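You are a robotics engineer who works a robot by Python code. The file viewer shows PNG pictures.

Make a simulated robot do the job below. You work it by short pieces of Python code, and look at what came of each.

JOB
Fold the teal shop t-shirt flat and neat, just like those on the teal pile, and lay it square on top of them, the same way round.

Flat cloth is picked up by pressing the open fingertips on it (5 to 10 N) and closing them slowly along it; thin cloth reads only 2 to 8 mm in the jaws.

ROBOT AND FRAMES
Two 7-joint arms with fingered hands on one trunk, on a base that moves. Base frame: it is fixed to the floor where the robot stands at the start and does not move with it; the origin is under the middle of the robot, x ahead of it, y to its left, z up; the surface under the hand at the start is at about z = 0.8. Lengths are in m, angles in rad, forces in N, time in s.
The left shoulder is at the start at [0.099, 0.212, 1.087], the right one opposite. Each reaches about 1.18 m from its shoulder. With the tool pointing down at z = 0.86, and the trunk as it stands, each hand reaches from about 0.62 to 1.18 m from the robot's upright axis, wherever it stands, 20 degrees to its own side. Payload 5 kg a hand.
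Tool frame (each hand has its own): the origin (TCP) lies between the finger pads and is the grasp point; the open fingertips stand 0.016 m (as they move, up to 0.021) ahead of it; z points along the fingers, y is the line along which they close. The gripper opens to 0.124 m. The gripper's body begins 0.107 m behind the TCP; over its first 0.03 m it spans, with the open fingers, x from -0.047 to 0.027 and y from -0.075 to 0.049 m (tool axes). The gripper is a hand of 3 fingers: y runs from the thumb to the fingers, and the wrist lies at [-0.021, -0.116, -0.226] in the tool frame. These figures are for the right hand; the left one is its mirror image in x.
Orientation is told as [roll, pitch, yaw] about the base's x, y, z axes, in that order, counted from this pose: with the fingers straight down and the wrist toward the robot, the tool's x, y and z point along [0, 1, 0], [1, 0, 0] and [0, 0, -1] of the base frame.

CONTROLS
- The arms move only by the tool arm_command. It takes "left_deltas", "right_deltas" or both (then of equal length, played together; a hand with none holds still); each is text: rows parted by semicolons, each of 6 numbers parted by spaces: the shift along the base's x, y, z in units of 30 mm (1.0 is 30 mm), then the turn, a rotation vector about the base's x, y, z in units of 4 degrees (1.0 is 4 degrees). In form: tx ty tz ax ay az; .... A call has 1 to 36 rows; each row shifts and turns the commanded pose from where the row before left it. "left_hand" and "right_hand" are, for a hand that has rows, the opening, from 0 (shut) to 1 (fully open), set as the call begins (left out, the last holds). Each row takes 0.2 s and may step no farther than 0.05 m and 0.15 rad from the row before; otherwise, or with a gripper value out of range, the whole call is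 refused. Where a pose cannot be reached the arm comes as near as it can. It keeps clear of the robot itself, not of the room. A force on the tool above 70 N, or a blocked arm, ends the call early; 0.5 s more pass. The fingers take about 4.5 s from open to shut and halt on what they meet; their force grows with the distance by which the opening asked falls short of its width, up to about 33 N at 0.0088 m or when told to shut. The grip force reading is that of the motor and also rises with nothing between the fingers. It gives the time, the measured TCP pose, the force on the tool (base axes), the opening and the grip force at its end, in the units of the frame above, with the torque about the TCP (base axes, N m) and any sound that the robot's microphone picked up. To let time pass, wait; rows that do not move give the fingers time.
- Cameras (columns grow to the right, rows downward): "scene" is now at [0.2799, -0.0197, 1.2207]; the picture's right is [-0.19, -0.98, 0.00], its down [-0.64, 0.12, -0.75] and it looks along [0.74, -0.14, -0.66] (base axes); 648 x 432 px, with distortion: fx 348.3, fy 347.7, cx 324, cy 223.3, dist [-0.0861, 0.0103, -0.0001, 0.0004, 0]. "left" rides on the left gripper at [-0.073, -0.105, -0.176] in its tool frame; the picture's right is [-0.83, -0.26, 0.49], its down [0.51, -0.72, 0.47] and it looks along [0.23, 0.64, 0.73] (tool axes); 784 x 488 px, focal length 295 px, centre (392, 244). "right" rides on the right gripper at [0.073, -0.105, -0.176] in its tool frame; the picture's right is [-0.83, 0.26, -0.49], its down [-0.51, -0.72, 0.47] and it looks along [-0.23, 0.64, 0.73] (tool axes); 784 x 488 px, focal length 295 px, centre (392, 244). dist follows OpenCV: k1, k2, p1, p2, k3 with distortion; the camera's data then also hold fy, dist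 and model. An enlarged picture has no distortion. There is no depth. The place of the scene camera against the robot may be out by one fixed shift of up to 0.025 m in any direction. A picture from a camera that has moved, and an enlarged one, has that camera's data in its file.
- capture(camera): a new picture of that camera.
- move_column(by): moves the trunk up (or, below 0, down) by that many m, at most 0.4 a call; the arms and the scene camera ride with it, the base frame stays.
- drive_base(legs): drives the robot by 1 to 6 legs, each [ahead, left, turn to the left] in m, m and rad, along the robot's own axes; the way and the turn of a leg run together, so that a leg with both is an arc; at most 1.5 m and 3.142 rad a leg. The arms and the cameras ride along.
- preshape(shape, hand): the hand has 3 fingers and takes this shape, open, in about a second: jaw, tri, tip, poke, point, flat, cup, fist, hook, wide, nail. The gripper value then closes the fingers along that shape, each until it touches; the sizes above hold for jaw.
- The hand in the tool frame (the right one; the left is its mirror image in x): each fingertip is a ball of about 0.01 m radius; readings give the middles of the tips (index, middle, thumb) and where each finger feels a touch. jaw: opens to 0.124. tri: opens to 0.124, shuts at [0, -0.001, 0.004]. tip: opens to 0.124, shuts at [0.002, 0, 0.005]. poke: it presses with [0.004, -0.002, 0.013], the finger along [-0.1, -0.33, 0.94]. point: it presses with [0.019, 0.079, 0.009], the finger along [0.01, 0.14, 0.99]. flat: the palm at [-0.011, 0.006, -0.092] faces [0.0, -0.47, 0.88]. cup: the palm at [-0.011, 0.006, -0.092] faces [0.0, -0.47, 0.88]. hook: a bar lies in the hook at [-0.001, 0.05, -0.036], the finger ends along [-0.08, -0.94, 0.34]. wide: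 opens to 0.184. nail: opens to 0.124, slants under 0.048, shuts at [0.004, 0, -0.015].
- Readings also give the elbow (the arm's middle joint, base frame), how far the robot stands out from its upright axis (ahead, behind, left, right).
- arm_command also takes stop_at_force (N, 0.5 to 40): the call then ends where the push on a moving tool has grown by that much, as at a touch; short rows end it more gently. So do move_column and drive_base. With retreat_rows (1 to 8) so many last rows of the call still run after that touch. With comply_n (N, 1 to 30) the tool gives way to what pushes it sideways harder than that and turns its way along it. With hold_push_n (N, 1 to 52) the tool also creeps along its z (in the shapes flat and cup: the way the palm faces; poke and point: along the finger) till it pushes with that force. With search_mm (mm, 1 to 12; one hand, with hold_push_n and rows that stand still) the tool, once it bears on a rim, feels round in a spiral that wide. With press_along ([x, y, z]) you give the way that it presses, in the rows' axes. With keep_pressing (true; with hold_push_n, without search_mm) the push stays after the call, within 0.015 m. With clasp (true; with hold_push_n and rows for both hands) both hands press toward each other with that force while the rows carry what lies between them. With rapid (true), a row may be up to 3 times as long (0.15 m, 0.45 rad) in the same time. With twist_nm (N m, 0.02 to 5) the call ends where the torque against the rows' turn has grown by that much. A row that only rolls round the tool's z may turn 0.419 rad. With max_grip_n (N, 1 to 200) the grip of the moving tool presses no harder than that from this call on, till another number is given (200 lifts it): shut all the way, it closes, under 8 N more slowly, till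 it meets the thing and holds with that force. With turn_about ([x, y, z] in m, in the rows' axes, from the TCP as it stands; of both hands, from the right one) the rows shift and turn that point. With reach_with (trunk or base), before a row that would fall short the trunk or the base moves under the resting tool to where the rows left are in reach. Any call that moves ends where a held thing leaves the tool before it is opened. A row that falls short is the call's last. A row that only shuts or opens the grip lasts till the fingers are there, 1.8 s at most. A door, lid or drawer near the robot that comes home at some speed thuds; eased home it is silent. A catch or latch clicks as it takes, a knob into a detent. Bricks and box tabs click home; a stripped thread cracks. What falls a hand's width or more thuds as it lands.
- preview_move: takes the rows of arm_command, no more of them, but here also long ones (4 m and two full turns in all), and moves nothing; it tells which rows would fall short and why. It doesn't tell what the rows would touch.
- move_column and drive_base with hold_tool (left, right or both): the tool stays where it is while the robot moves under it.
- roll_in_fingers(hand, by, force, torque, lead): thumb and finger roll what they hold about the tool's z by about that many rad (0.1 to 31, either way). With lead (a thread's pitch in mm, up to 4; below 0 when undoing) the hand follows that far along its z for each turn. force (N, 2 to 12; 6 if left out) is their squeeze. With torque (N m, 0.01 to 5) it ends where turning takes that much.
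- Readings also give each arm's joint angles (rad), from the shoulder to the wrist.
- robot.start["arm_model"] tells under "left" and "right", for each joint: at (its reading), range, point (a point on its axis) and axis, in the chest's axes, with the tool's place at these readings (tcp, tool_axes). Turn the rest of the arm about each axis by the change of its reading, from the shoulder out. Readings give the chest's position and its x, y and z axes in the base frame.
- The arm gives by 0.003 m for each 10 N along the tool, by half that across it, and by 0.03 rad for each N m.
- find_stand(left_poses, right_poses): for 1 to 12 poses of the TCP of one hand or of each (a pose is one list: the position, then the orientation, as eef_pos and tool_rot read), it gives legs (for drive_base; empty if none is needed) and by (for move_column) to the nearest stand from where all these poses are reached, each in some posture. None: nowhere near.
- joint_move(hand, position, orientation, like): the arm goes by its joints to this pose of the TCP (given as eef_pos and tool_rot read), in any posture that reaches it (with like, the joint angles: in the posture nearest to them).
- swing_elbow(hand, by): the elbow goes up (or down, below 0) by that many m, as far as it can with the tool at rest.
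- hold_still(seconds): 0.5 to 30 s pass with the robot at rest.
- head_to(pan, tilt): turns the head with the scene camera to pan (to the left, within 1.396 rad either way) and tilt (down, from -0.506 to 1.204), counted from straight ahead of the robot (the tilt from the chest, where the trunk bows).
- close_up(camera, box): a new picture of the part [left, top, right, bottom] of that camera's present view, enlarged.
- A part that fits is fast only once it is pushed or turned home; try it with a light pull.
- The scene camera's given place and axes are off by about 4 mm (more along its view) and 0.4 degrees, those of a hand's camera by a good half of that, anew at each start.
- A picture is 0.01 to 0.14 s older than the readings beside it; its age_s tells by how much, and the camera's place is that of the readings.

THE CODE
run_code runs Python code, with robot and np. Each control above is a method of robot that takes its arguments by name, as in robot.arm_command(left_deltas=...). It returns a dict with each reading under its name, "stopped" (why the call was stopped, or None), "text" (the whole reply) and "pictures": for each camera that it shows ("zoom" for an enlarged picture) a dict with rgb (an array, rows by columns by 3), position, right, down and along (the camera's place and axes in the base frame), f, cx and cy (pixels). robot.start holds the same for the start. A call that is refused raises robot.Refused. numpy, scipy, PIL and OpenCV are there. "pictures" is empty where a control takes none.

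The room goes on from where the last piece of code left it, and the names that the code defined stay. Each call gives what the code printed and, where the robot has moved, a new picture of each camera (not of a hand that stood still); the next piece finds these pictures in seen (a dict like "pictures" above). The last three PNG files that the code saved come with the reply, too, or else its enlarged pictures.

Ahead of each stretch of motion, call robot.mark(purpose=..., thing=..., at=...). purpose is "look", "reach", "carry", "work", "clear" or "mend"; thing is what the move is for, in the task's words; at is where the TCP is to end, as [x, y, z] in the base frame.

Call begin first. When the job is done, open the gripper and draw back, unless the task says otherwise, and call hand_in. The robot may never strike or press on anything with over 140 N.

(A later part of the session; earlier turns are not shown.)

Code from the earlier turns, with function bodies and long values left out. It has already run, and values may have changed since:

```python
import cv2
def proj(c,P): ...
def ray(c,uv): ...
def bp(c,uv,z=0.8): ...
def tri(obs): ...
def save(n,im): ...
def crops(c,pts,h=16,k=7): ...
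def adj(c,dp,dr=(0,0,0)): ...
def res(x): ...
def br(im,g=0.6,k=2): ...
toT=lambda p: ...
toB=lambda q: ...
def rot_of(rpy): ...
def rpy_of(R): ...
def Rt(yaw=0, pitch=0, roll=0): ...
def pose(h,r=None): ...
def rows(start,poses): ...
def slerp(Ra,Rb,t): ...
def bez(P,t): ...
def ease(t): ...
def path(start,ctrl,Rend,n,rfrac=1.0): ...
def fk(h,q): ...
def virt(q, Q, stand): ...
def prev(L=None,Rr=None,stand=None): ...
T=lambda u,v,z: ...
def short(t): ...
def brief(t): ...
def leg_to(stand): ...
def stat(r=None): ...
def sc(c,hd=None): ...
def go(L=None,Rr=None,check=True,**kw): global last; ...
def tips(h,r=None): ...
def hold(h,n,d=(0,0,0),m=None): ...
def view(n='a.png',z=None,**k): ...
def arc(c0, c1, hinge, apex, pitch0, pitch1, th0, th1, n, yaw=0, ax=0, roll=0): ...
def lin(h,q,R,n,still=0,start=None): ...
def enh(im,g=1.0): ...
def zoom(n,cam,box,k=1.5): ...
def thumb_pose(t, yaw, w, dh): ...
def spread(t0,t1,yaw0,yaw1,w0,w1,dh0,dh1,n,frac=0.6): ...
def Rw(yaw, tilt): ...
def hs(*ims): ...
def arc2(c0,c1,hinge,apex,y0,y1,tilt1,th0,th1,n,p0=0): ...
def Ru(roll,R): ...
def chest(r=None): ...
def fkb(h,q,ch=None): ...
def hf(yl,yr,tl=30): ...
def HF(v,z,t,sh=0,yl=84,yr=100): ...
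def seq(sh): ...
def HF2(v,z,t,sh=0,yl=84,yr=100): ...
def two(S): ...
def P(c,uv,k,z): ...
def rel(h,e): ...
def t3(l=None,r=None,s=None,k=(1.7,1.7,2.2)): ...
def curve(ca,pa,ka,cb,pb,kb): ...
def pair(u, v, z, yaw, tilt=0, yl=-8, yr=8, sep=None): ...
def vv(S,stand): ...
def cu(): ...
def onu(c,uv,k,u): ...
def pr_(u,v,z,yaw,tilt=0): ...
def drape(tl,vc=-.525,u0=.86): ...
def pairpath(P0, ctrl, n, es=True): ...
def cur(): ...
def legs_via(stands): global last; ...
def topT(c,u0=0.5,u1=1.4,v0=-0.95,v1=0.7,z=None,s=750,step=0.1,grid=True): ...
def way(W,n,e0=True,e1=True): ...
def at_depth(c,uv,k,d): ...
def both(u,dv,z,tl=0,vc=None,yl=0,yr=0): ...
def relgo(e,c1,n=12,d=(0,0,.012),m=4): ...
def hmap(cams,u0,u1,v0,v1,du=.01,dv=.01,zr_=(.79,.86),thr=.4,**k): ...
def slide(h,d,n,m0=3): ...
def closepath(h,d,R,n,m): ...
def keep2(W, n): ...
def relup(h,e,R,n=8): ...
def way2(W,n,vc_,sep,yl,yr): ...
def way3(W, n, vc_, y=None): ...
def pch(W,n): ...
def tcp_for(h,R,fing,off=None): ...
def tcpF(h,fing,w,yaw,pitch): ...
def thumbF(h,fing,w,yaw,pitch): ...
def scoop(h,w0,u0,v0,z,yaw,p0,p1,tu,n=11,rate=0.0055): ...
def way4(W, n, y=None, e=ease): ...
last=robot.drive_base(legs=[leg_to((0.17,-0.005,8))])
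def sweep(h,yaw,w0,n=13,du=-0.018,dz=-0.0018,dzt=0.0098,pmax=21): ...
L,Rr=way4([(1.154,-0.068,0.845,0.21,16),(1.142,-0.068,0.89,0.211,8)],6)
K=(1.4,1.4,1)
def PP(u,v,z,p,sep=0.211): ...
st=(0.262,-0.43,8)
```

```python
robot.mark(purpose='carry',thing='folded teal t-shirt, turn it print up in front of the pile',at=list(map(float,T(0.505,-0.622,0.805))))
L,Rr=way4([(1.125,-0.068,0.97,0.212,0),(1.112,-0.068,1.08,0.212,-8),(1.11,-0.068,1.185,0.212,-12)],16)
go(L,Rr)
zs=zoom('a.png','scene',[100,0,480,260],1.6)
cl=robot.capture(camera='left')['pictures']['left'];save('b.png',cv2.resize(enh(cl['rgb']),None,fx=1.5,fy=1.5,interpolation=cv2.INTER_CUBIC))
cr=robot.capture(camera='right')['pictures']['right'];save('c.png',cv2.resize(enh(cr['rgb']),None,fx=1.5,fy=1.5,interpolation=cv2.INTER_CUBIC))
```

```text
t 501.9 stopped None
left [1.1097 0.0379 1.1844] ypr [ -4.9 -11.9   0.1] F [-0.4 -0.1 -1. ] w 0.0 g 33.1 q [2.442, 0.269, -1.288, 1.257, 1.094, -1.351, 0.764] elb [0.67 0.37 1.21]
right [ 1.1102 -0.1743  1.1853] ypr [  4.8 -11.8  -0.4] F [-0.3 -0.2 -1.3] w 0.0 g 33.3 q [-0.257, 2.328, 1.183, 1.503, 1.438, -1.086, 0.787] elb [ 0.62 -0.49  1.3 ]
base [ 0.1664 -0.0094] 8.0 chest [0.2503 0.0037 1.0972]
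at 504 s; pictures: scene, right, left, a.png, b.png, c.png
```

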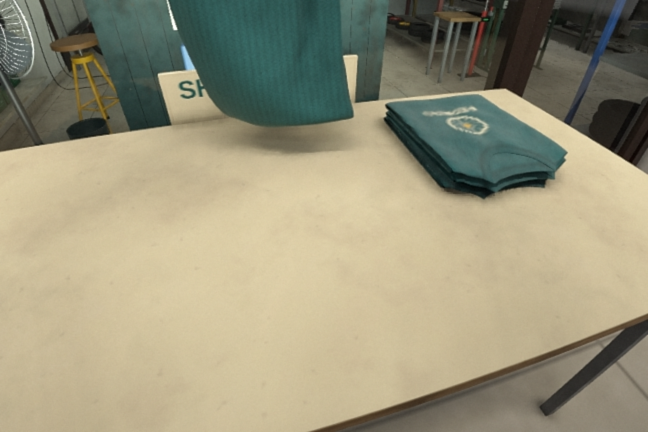

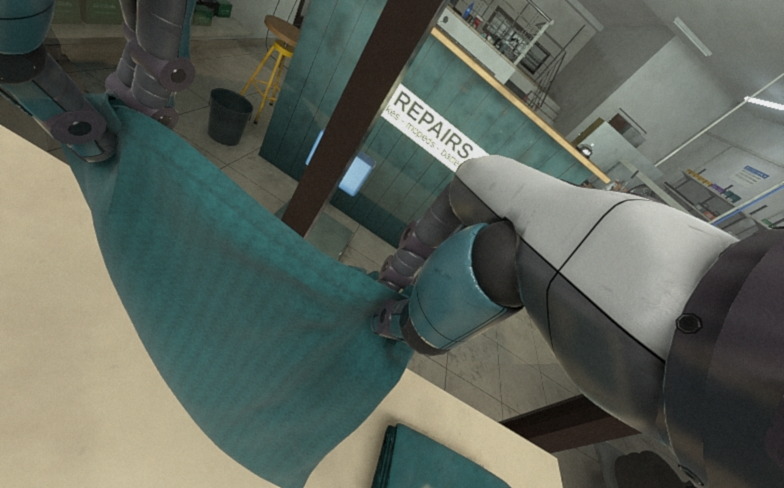

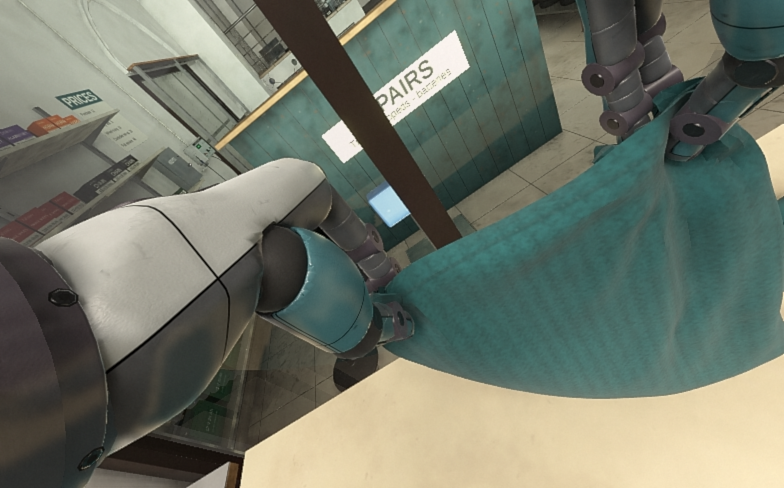

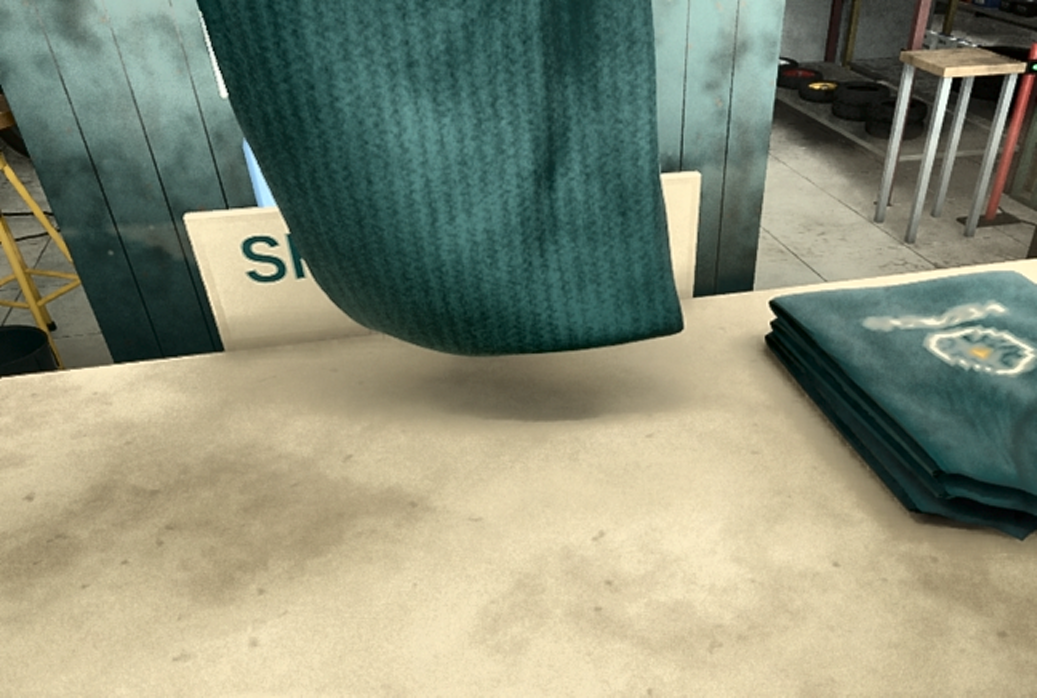

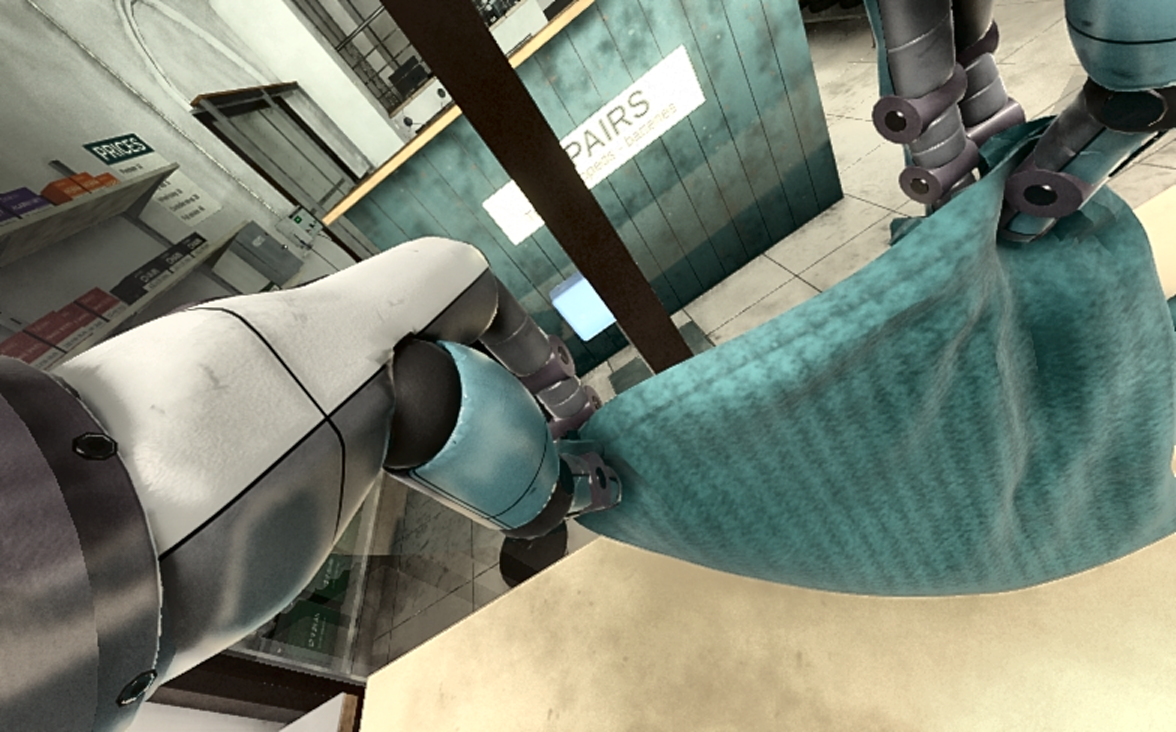

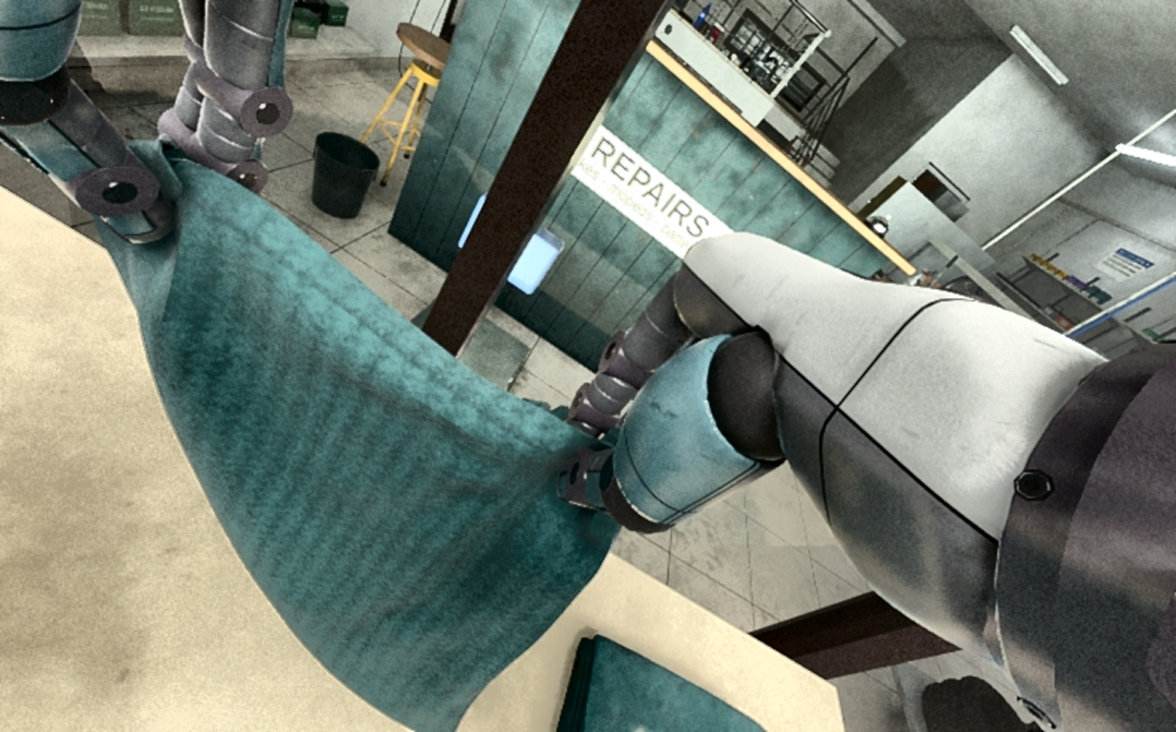

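```python
last=robot.head_to(pan=-0.15,tilt=0.35);stat()
cs=robot.capture(camera='scene')['pictures']['scene'];print(toT(cs['position']))
zs=zoom('a.png','scene',[170,60,530,330],1.8)
zl=zoom('b.png','left',[330,180,560,400],1.2)
zr=zoom('c.png','right',[20,60,260,300],1.2)
```

```text
t 505.5 stopped None
left [1.1107 0.0379 1.1844] ypr [ -4.9 -11.9   0.1] F [-0.5 -0.3 -1.3] w 0.0 g 33.2 q [2.443, 0.269, -1.288, 1.255, 1.093, -1.349, 0.764] elb [0.67 0.37 1.21]
right [ 1.1106 -0.1746  1.1844] ypr [  4.8 -11.8  -0.4] F [-0.1 -0.4 -1.4] w 0.0 g 33.2 q [-0.258, 2.328, 1.182, 1.503, 1.438, -1.086, 0.787] elb [ 0.62 -0.49  1.3 ]
base [ 0.1664 -0.0094] 8.0 chest [0.2508 0.0036 1.0972]
[0.4628 0.0149 1.2596]
at 506 s; pictures: scene, a.png, b.png, c.png
```

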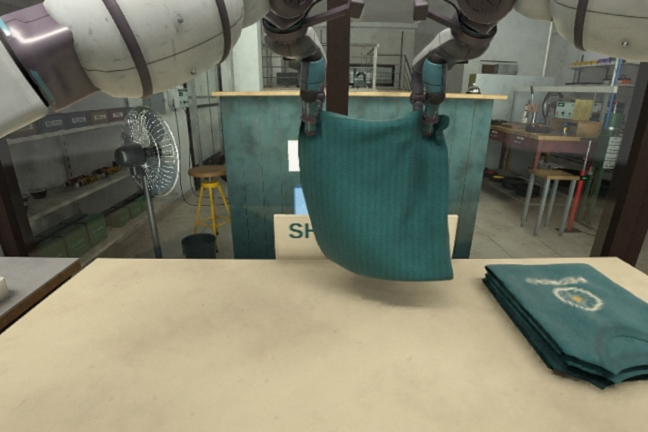

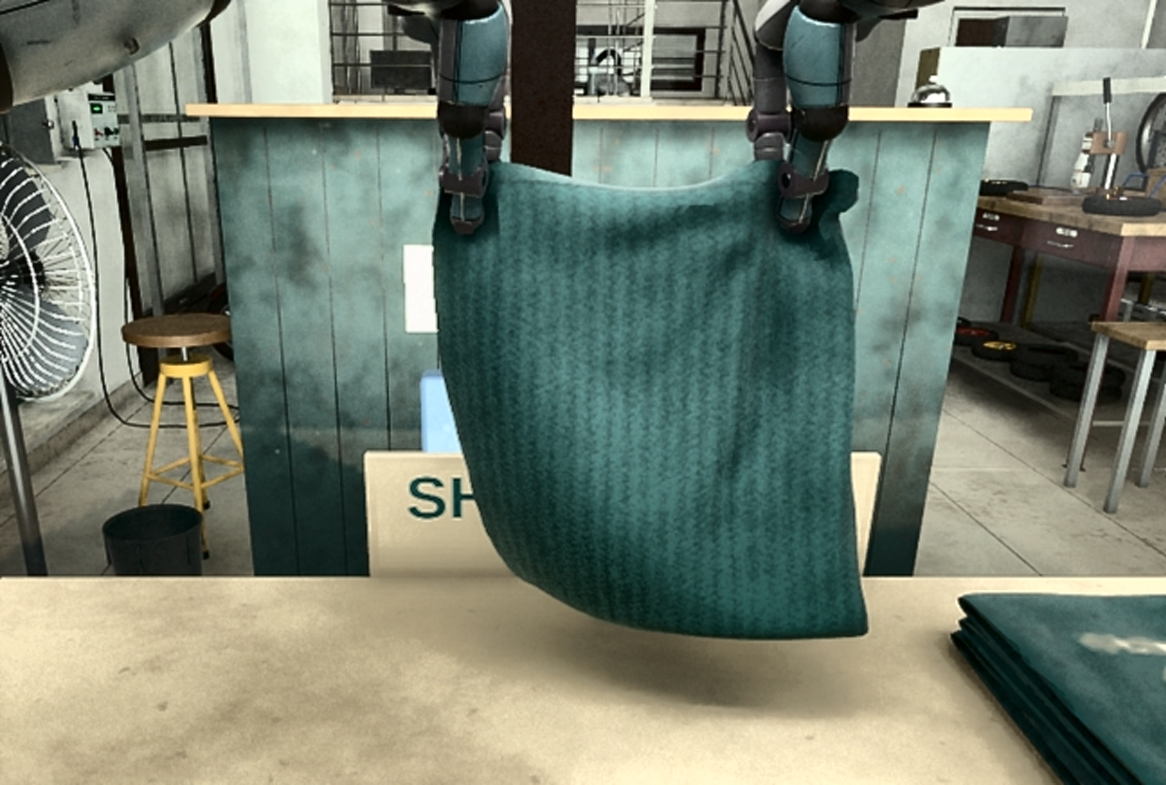

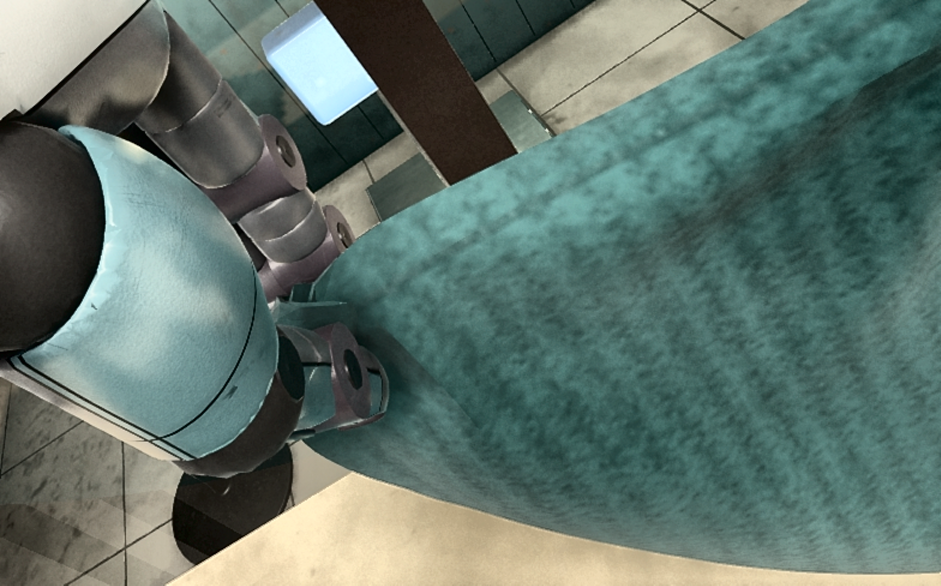

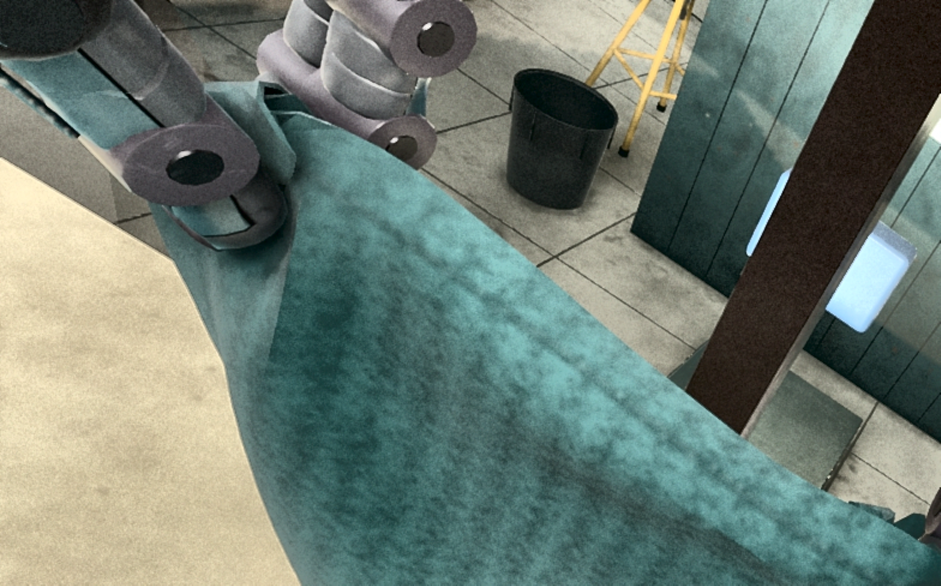

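```python
zs2=sc(robot.close_up(camera='scene',box=[170,60,530,330])['pictures']['zoom'])
def ray_u(c,uv,k,u):
    a=toT(bp(c,np.array(uv)/k,0.8));o=toT(np.array(c['position']));return o+(a-o)*(u-o[0])/(a[0]-o[0])
for n,p in(('BR',(866,632)),('Bmid',(680,636)),('BL',(520,575)),('L',(455,420))):
    print(n,ray_u(zs2,p,1.8,1.09).round(3),ray_u(zs2,p,1.8,1.14).round(3))
cl=robot.capture(camera='left')['pictures']['left'];cr=robot.capture(camera='right')['pictures']['right']
last=robot.hold_still(seconds=0.5);stat()
```

```text
BR [ 1.09  -0.258  0.874] [ 1.14  -0.28   0.845]
Bmid [ 1.09  -0.119  0.871] [ 1.14  -0.13   0.842]
BL [1.09  0.002 0.921] [1.14  0.001 0.897]
L [1.09  0.048 1.04 ] [1.14  0.05  1.024]
t 506.0 stopped None
left [1.1107 0.0379 1.1844] ypr [ -4.9 -11.9   0.1] F [-0.5  0.  -1.4] w 0.0 g 33.5 q [2.443, 0.269, -1.288, 1.255, 1.093, -1.349, 0.764] elb [0.67 0.37 1.21]
right [ 1.1106 -0.1746  1.1844] ypr [  4.8 -11.8  -0.4] F [-0.1 -0.3 -1.3] w 0.0 g 33.7 q [-0.258, 2.328, 1.182, 1.503, 1.438, -1.086, 0.787] elb [ 0.62 -0.49  1.3 ]
base [ 0.1664 -0.0094] 8.0 chest [0.2508 0.0036 1.0972]
at 506 s; pictures: scene, 1045_zoom.png
```

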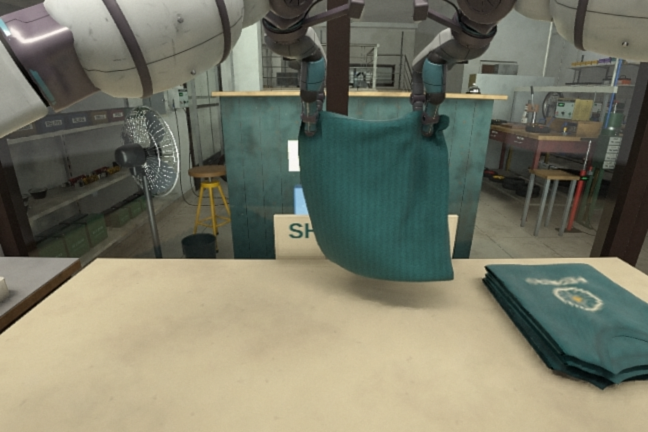

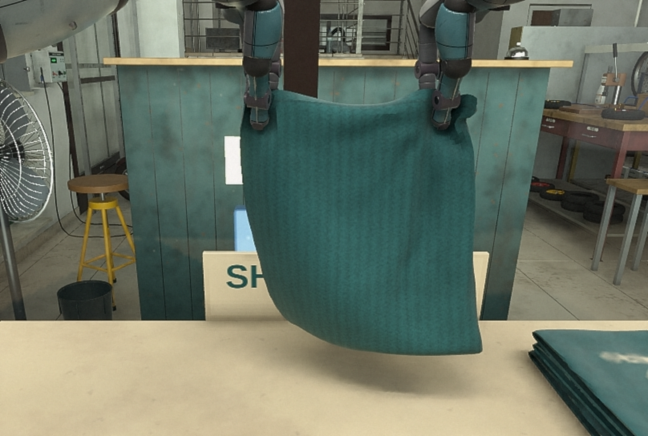

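```python
robot.mark(purpose='mend',thing='folded teal t-shirt, lay it print up on the table',at=list(map(float,T(0.665,-0.174,0.835))))
L,Rr=way4([(1.07,-0.068,1.11,0.212,-14),(0.98,-0.068,1.04,0.212,-16),(0.87,-0.068,0.965,0.212,-16)],14)
go(L,Rr)
last=robot.head_to(pan=-0.3,tilt=0.65)
zs=zoom('a.png','scene',[120,30,500,300],1.6)
cl=robot.capture(camera='left')['pictures']['left'];save('b.png',cv2.resize(enh(cl['rgb']),None,fx=1.5,fy=1.5,interpolation=cv2.INTER_CUBIC))
cr=robot.capture(camera='right')['pictures']['right'];save('c.png',cv2.resize(enh(cr['rgb']),None,fx=1.5,fy=1.5,interpolation=cv2.INTER_CUBIC))
```

```text
t 509.2 stopped None
left [0.8695 0.0383 0.9659] ypr [ -4.9 -16.   -0.4] F [-0.6 -0.4 -1. ] w 0.0 g 33.0 q [2.206, 0.592, -1.421, 2.19, 0.757, -1.491, 1.363] elb [0.62 0.51 1.09]
right [ 0.8691 -0.1738  0.966 ] ypr [  4.9 -16.3   0.3] F [ 0.  -0.3 -0.9] w 0.0 g 32.8 q [-0.318, 1.92, 1.054, 2.388, 0.85, -1.176, 1.395] elb [ 0.52 -0.62  1.19]
base [ 0.1664 -0.0094] 8.0 chest [0.2503 0.0036 1.0986]
at 511 s; pictures: scene, right, left, a.png, b.png, c.png
```

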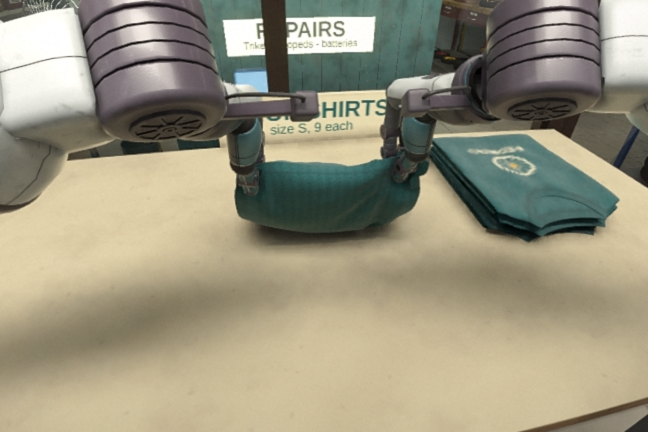

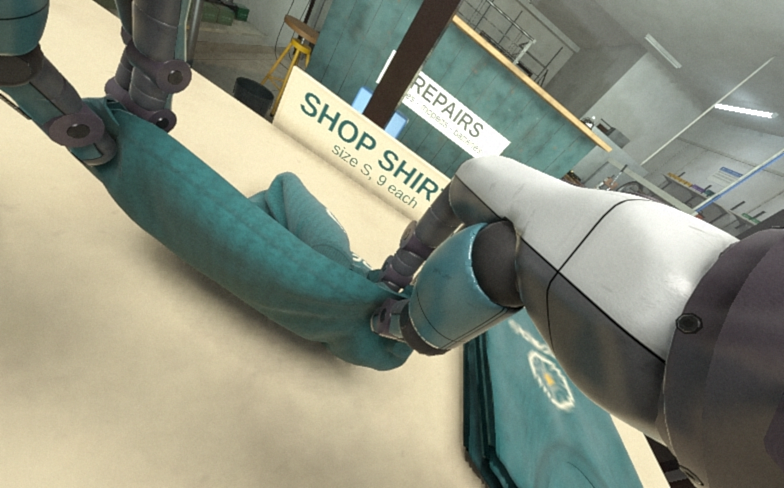

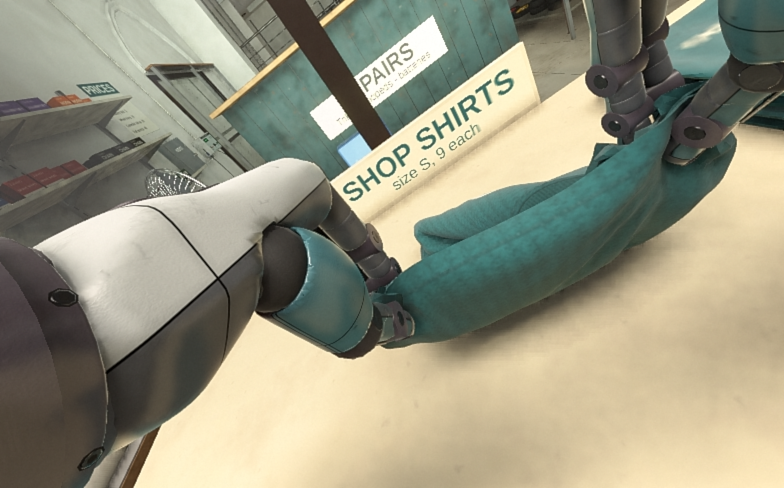

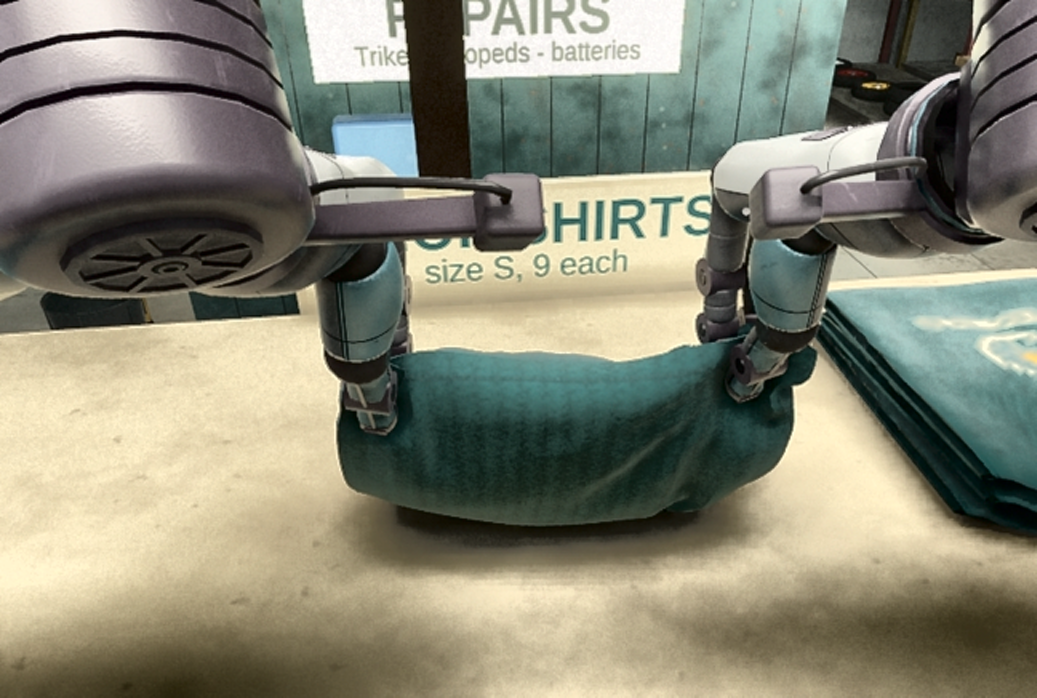

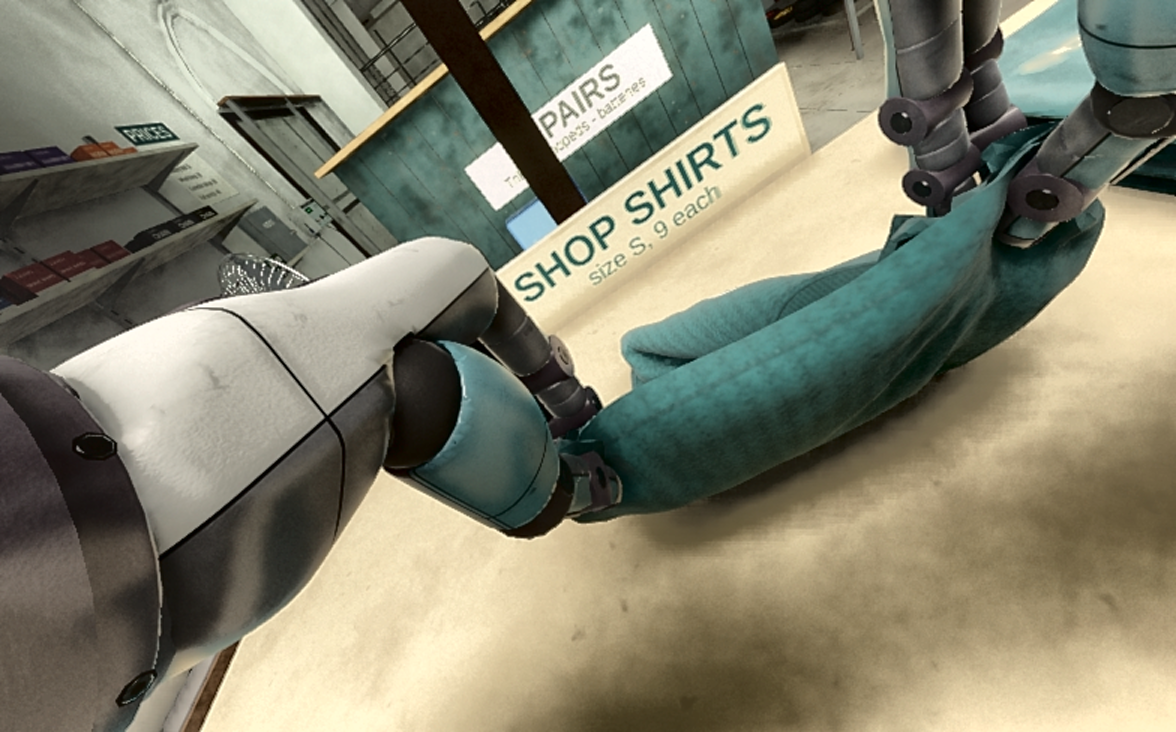

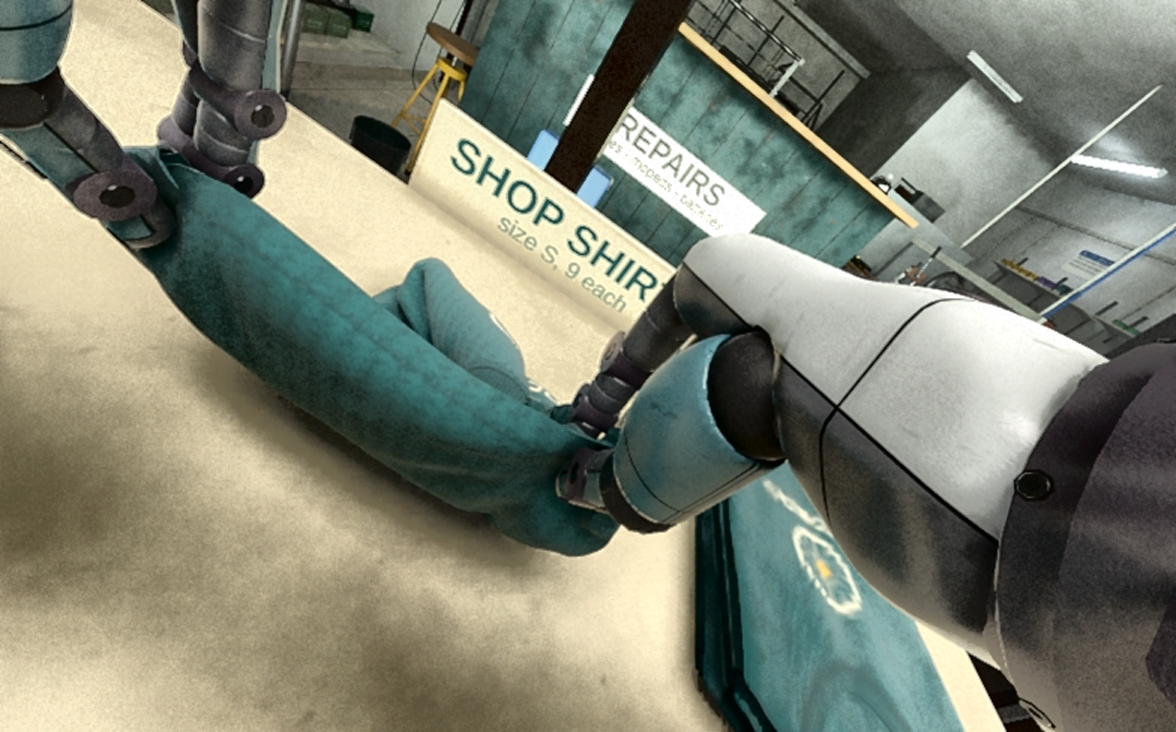

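```python
last=robot.drive_base(legs=[leg_to((-0.02,-0.006,8))]);stat()
L,Rr=way4([(0.665,-0.068,0.90,0.212,-14),(0.645,-0.068,0.838,0.212,-10)],8)
print(brief(prev(L,Rr)))
go(L,Rr)
zs=zoom('a.png','scene',[140,60,440,300],1.7)
cl=robot.capture(camera='left')['pictures']['left'];save('b.png',cv2.resize(enh(cl['rgb']),None,fx=1.5,fy=1.5,interpolation=cv2.INTER_CUBIC))
cr=robot.capture(camera='right')['pictures']['right'];save('c.png',cv2.resize(enh(cr['rgb']),None,fx=1.5,fy=1.5,interpolation=cv2.INTER_CUBIC))
```

```text
t 512.8 stopped None
left [0.6854 0.0431 0.9647] ypr [ -4.9 -15.9  -0.3] F [-0.6 -0.1 -1.3] w 0.0 g 32.9 q [2.204, 0.592, -1.422, 2.189, 0.757, -1.489, 1.361] elb [0.43 0.51 1.09]
right [ 0.6847 -0.1692  0.965 ] ypr [  4.8 -16.1   0.3] F [ 0.2 -0.5 -1. ] w 0.0 g 33.7 q [-0.318, 1.922, 1.052, 2.384, 0.853, -1.176, 1.393] elb [ 0.34 -0.61  1.18]
base [-0.0163 -0.0049] 8.1 chest [0.0654 0.0079 1.0983]
OK
t 514.7 stopped None
left [0.6442 0.0381 0.839 ] ypr [ -5.  -10.1  -0.2] F [-0.8  0.  -0.4] w 0.0 g 32.9 q [2.054, 0.592, -1.534, 2.238, 0.635, -1.482, 1.438] elb [0.43 0.51 1.03]
right [ 0.6443 -0.1738  0.8396] ypr [  4.8 -10.1   0.2] F [-0.2 -0.6  1.3] w 0.0 g 32.9 q [-0.496, 1.911, 0.944, 2.436, 0.658, -1.15, 1.517] elb [ 0.35 -0.61  1.15]
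base [-0.0164 -0.0048] 8.1 chest [0.0642 0.0078 1.099 ]
at 515 s; pictures: scene, right, left, a.png, b.png, c.png
```

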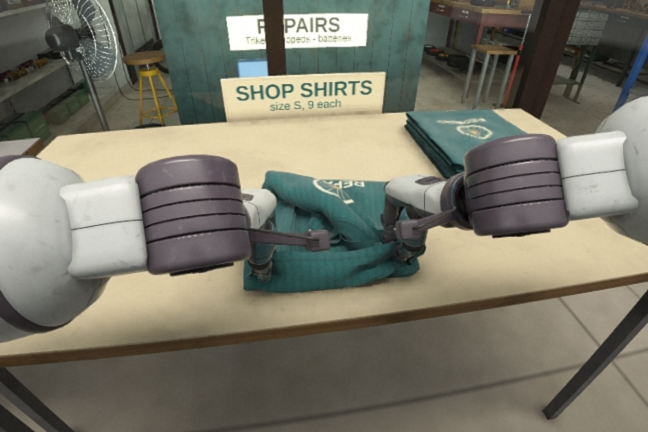

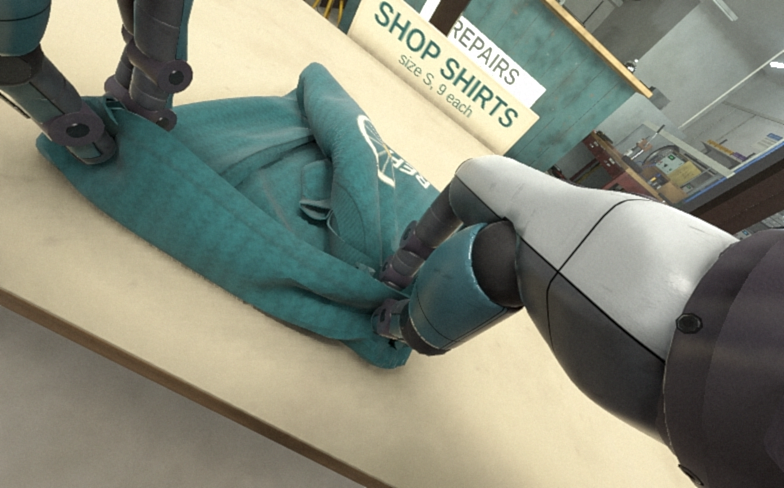

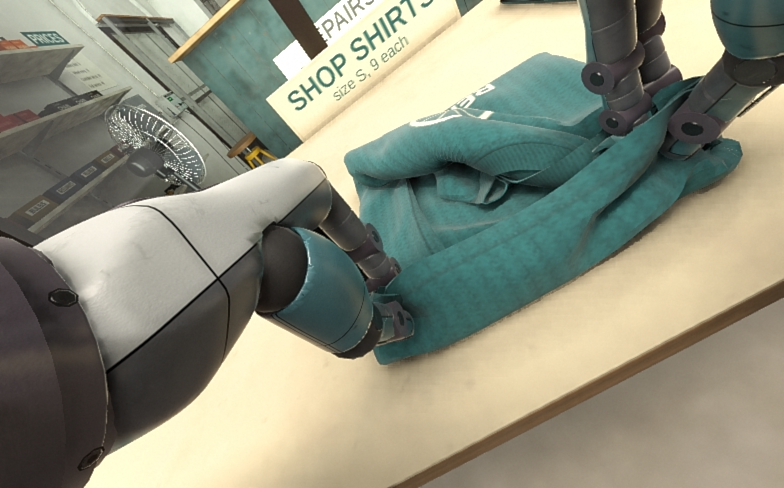

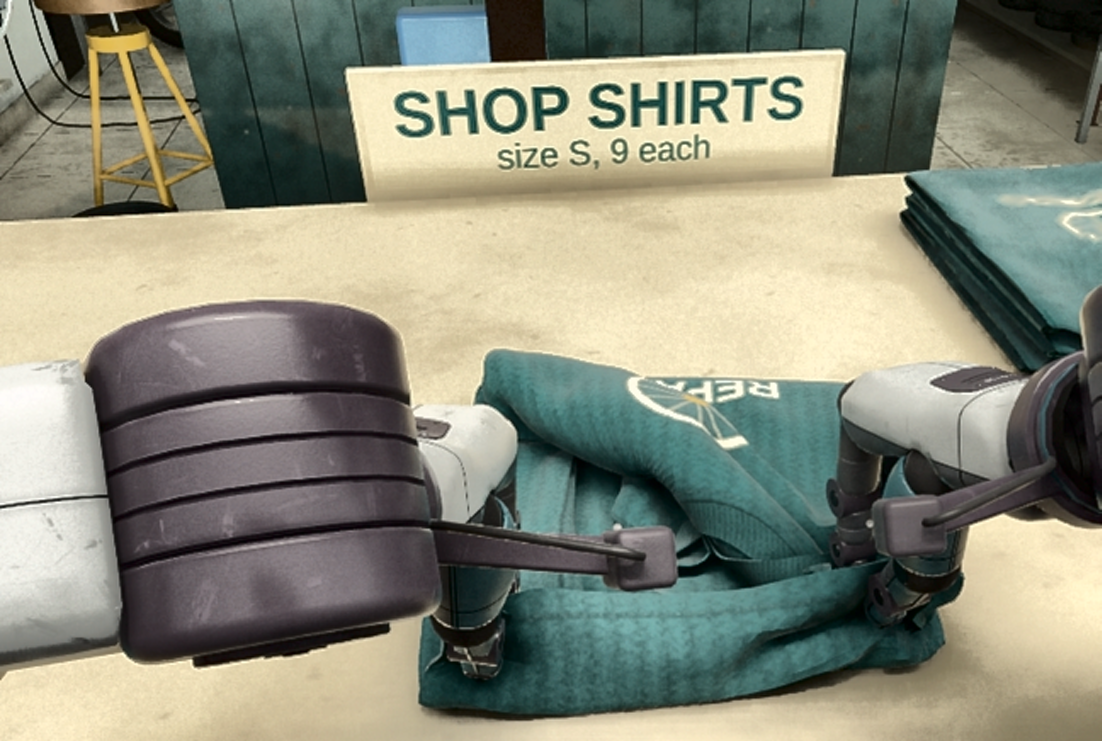

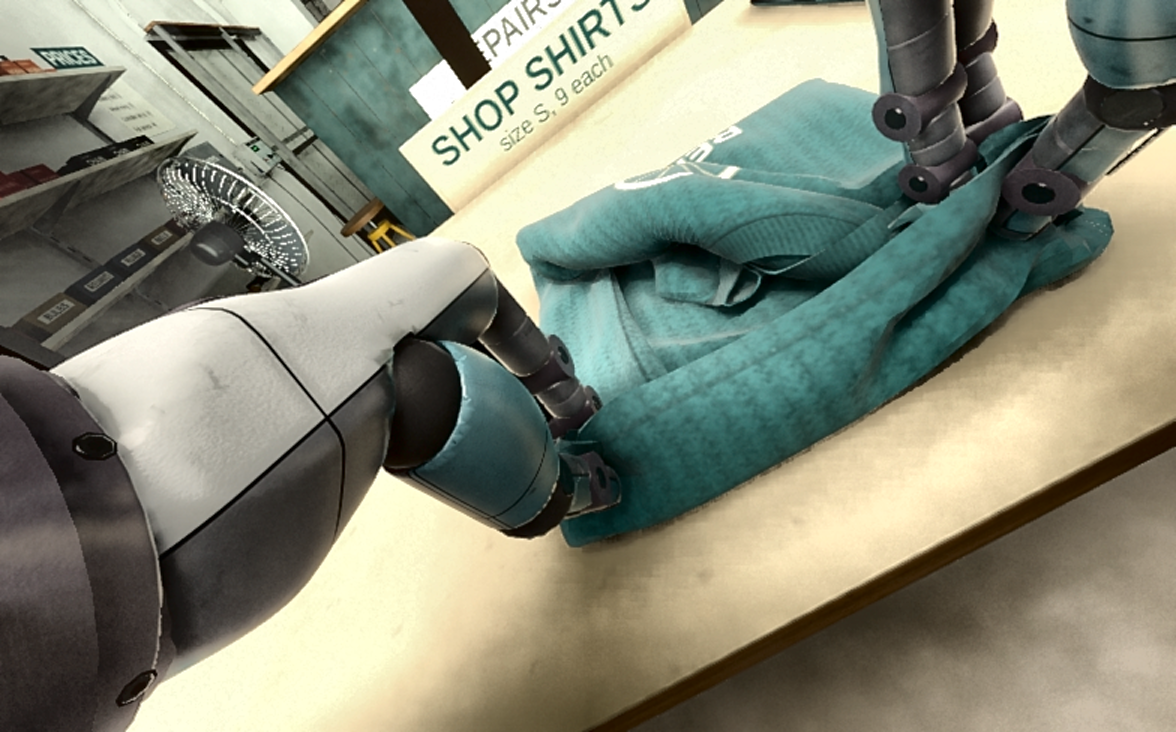

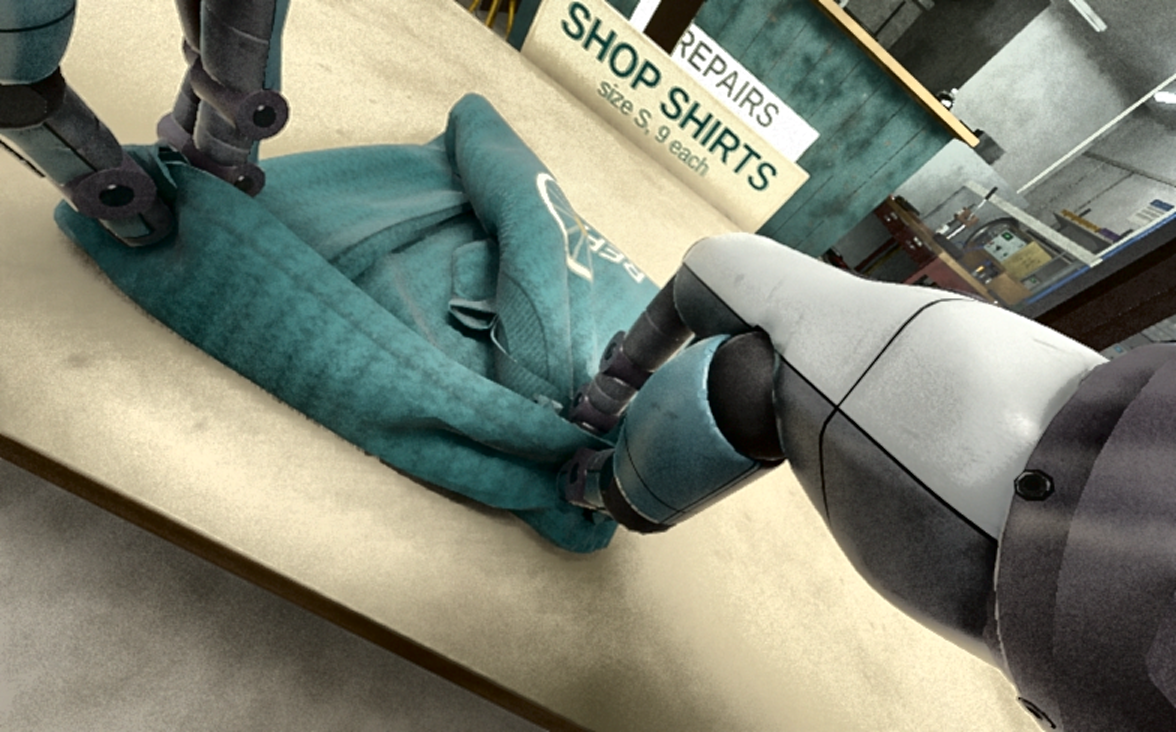

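```python
L,Rr=way4([(0.635,-0.068,0.865,0.212,-10)],3)
go(L,Rr)
last=robot.drive_base(legs=[leg_to((-0.085,-0.006,8))]);stat()
L,Rr=way4([(0.562,-0.068,0.832,0.212,-14)],4)
print(brief(prev(L,Rr)))
go(L,Rr)
zs=zoom('a.png','scene',[180,120,460,320],1.7)
cl=robot.capture(camera='left')['pictures']['left'];save('b.png',cv2.resize(enh(cl['rgb']),None,fx=1.5,fy=1.5,interpolation=cv2.INTER_CUBIC))
cr=robot.capture(camera='right')['pictures']['right'];save('c.png',cv2.resize(enh(cr['rgb']),None,fx=1.5,fy=1.5,interpolation=cv2.INTER_CUBIC))
```

```text
t 516.1 stopped None
left [0.6346 0.0373 0.8642] ypr [ -5.1 -10.1   0.2] F [-0.6 -0.1 -1. ] w 0.0 g 33.1 q [2.093, 0.59, -1.51, 2.264, 0.686, -1.52, 1.438] elb [0.43 0.51 1.04]
right [ 0.6354 -0.1739  0.8635] ypr [  4.9 -10.   -0.3] F [ 0.1 -0.3 -0.9] w 0.0 g 32.7 q [-0.44, 1.899, 0.96, 2.463, 0.726, -1.183, 1.484] elb [ 0.34 -0.62  1.16]
base [-0.0164 -0.0048] 8.1 chest [0.0647 0.0079 1.0981]
t 517.9 stopped None
left [0.5665 0.0345 0.8637] ypr [ -5.3 -10.    0.3] F [-0.5  0.1 -1.1] w 0.0 g 32.8 q [2.093, 0.592, -1.51, 2.264, 0.688, -1.518, 1.438] elb [0.36 0.51 1.04]
right [ 0.5657 -0.1786  0.863 ] ypr [ 4.7 -9.9 -0.3] F [ 0.2 -0.6 -0.7] w 0.0 g 33.1 q [-0.438, 1.897, 0.96, 2.463, 0.726, -1.183, 1.48] elb [ 0.27 -0.62  1.16]
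base [-0.0834 -0.0075] 7.7 chest [-0.0037  0.0063  1.0979]
OK
t 519.2 stopped None
left [0.5607 0.0375 0.8328] ypr [ -5.3 -13.8   0. ] F [-0.6  0.1 -0.5] w 0.0 g 33.4 q [2.028, 0.611, -1.555, 2.3, 0.527, -1.504, 1.475] elb [0.35 0.52 1.02]
right [ 0.5612 -0.1734  0.833 ] ypr [  4.5 -14.2  -0.1] F [-0.3 -0.6  0.2] w 0.0 g 32.9 q [-0.522, 1.902, 0.918, 2.496, 0.508, -1.189, 1.6] elb [ 0.27 -0.62  1.14]
base [-0.0836 -0.0074] 7.7 chest [-0.0049  0.0062  1.0983]
at 520 s; pictures: scene, right, left, a.png, b.png, c.png
```

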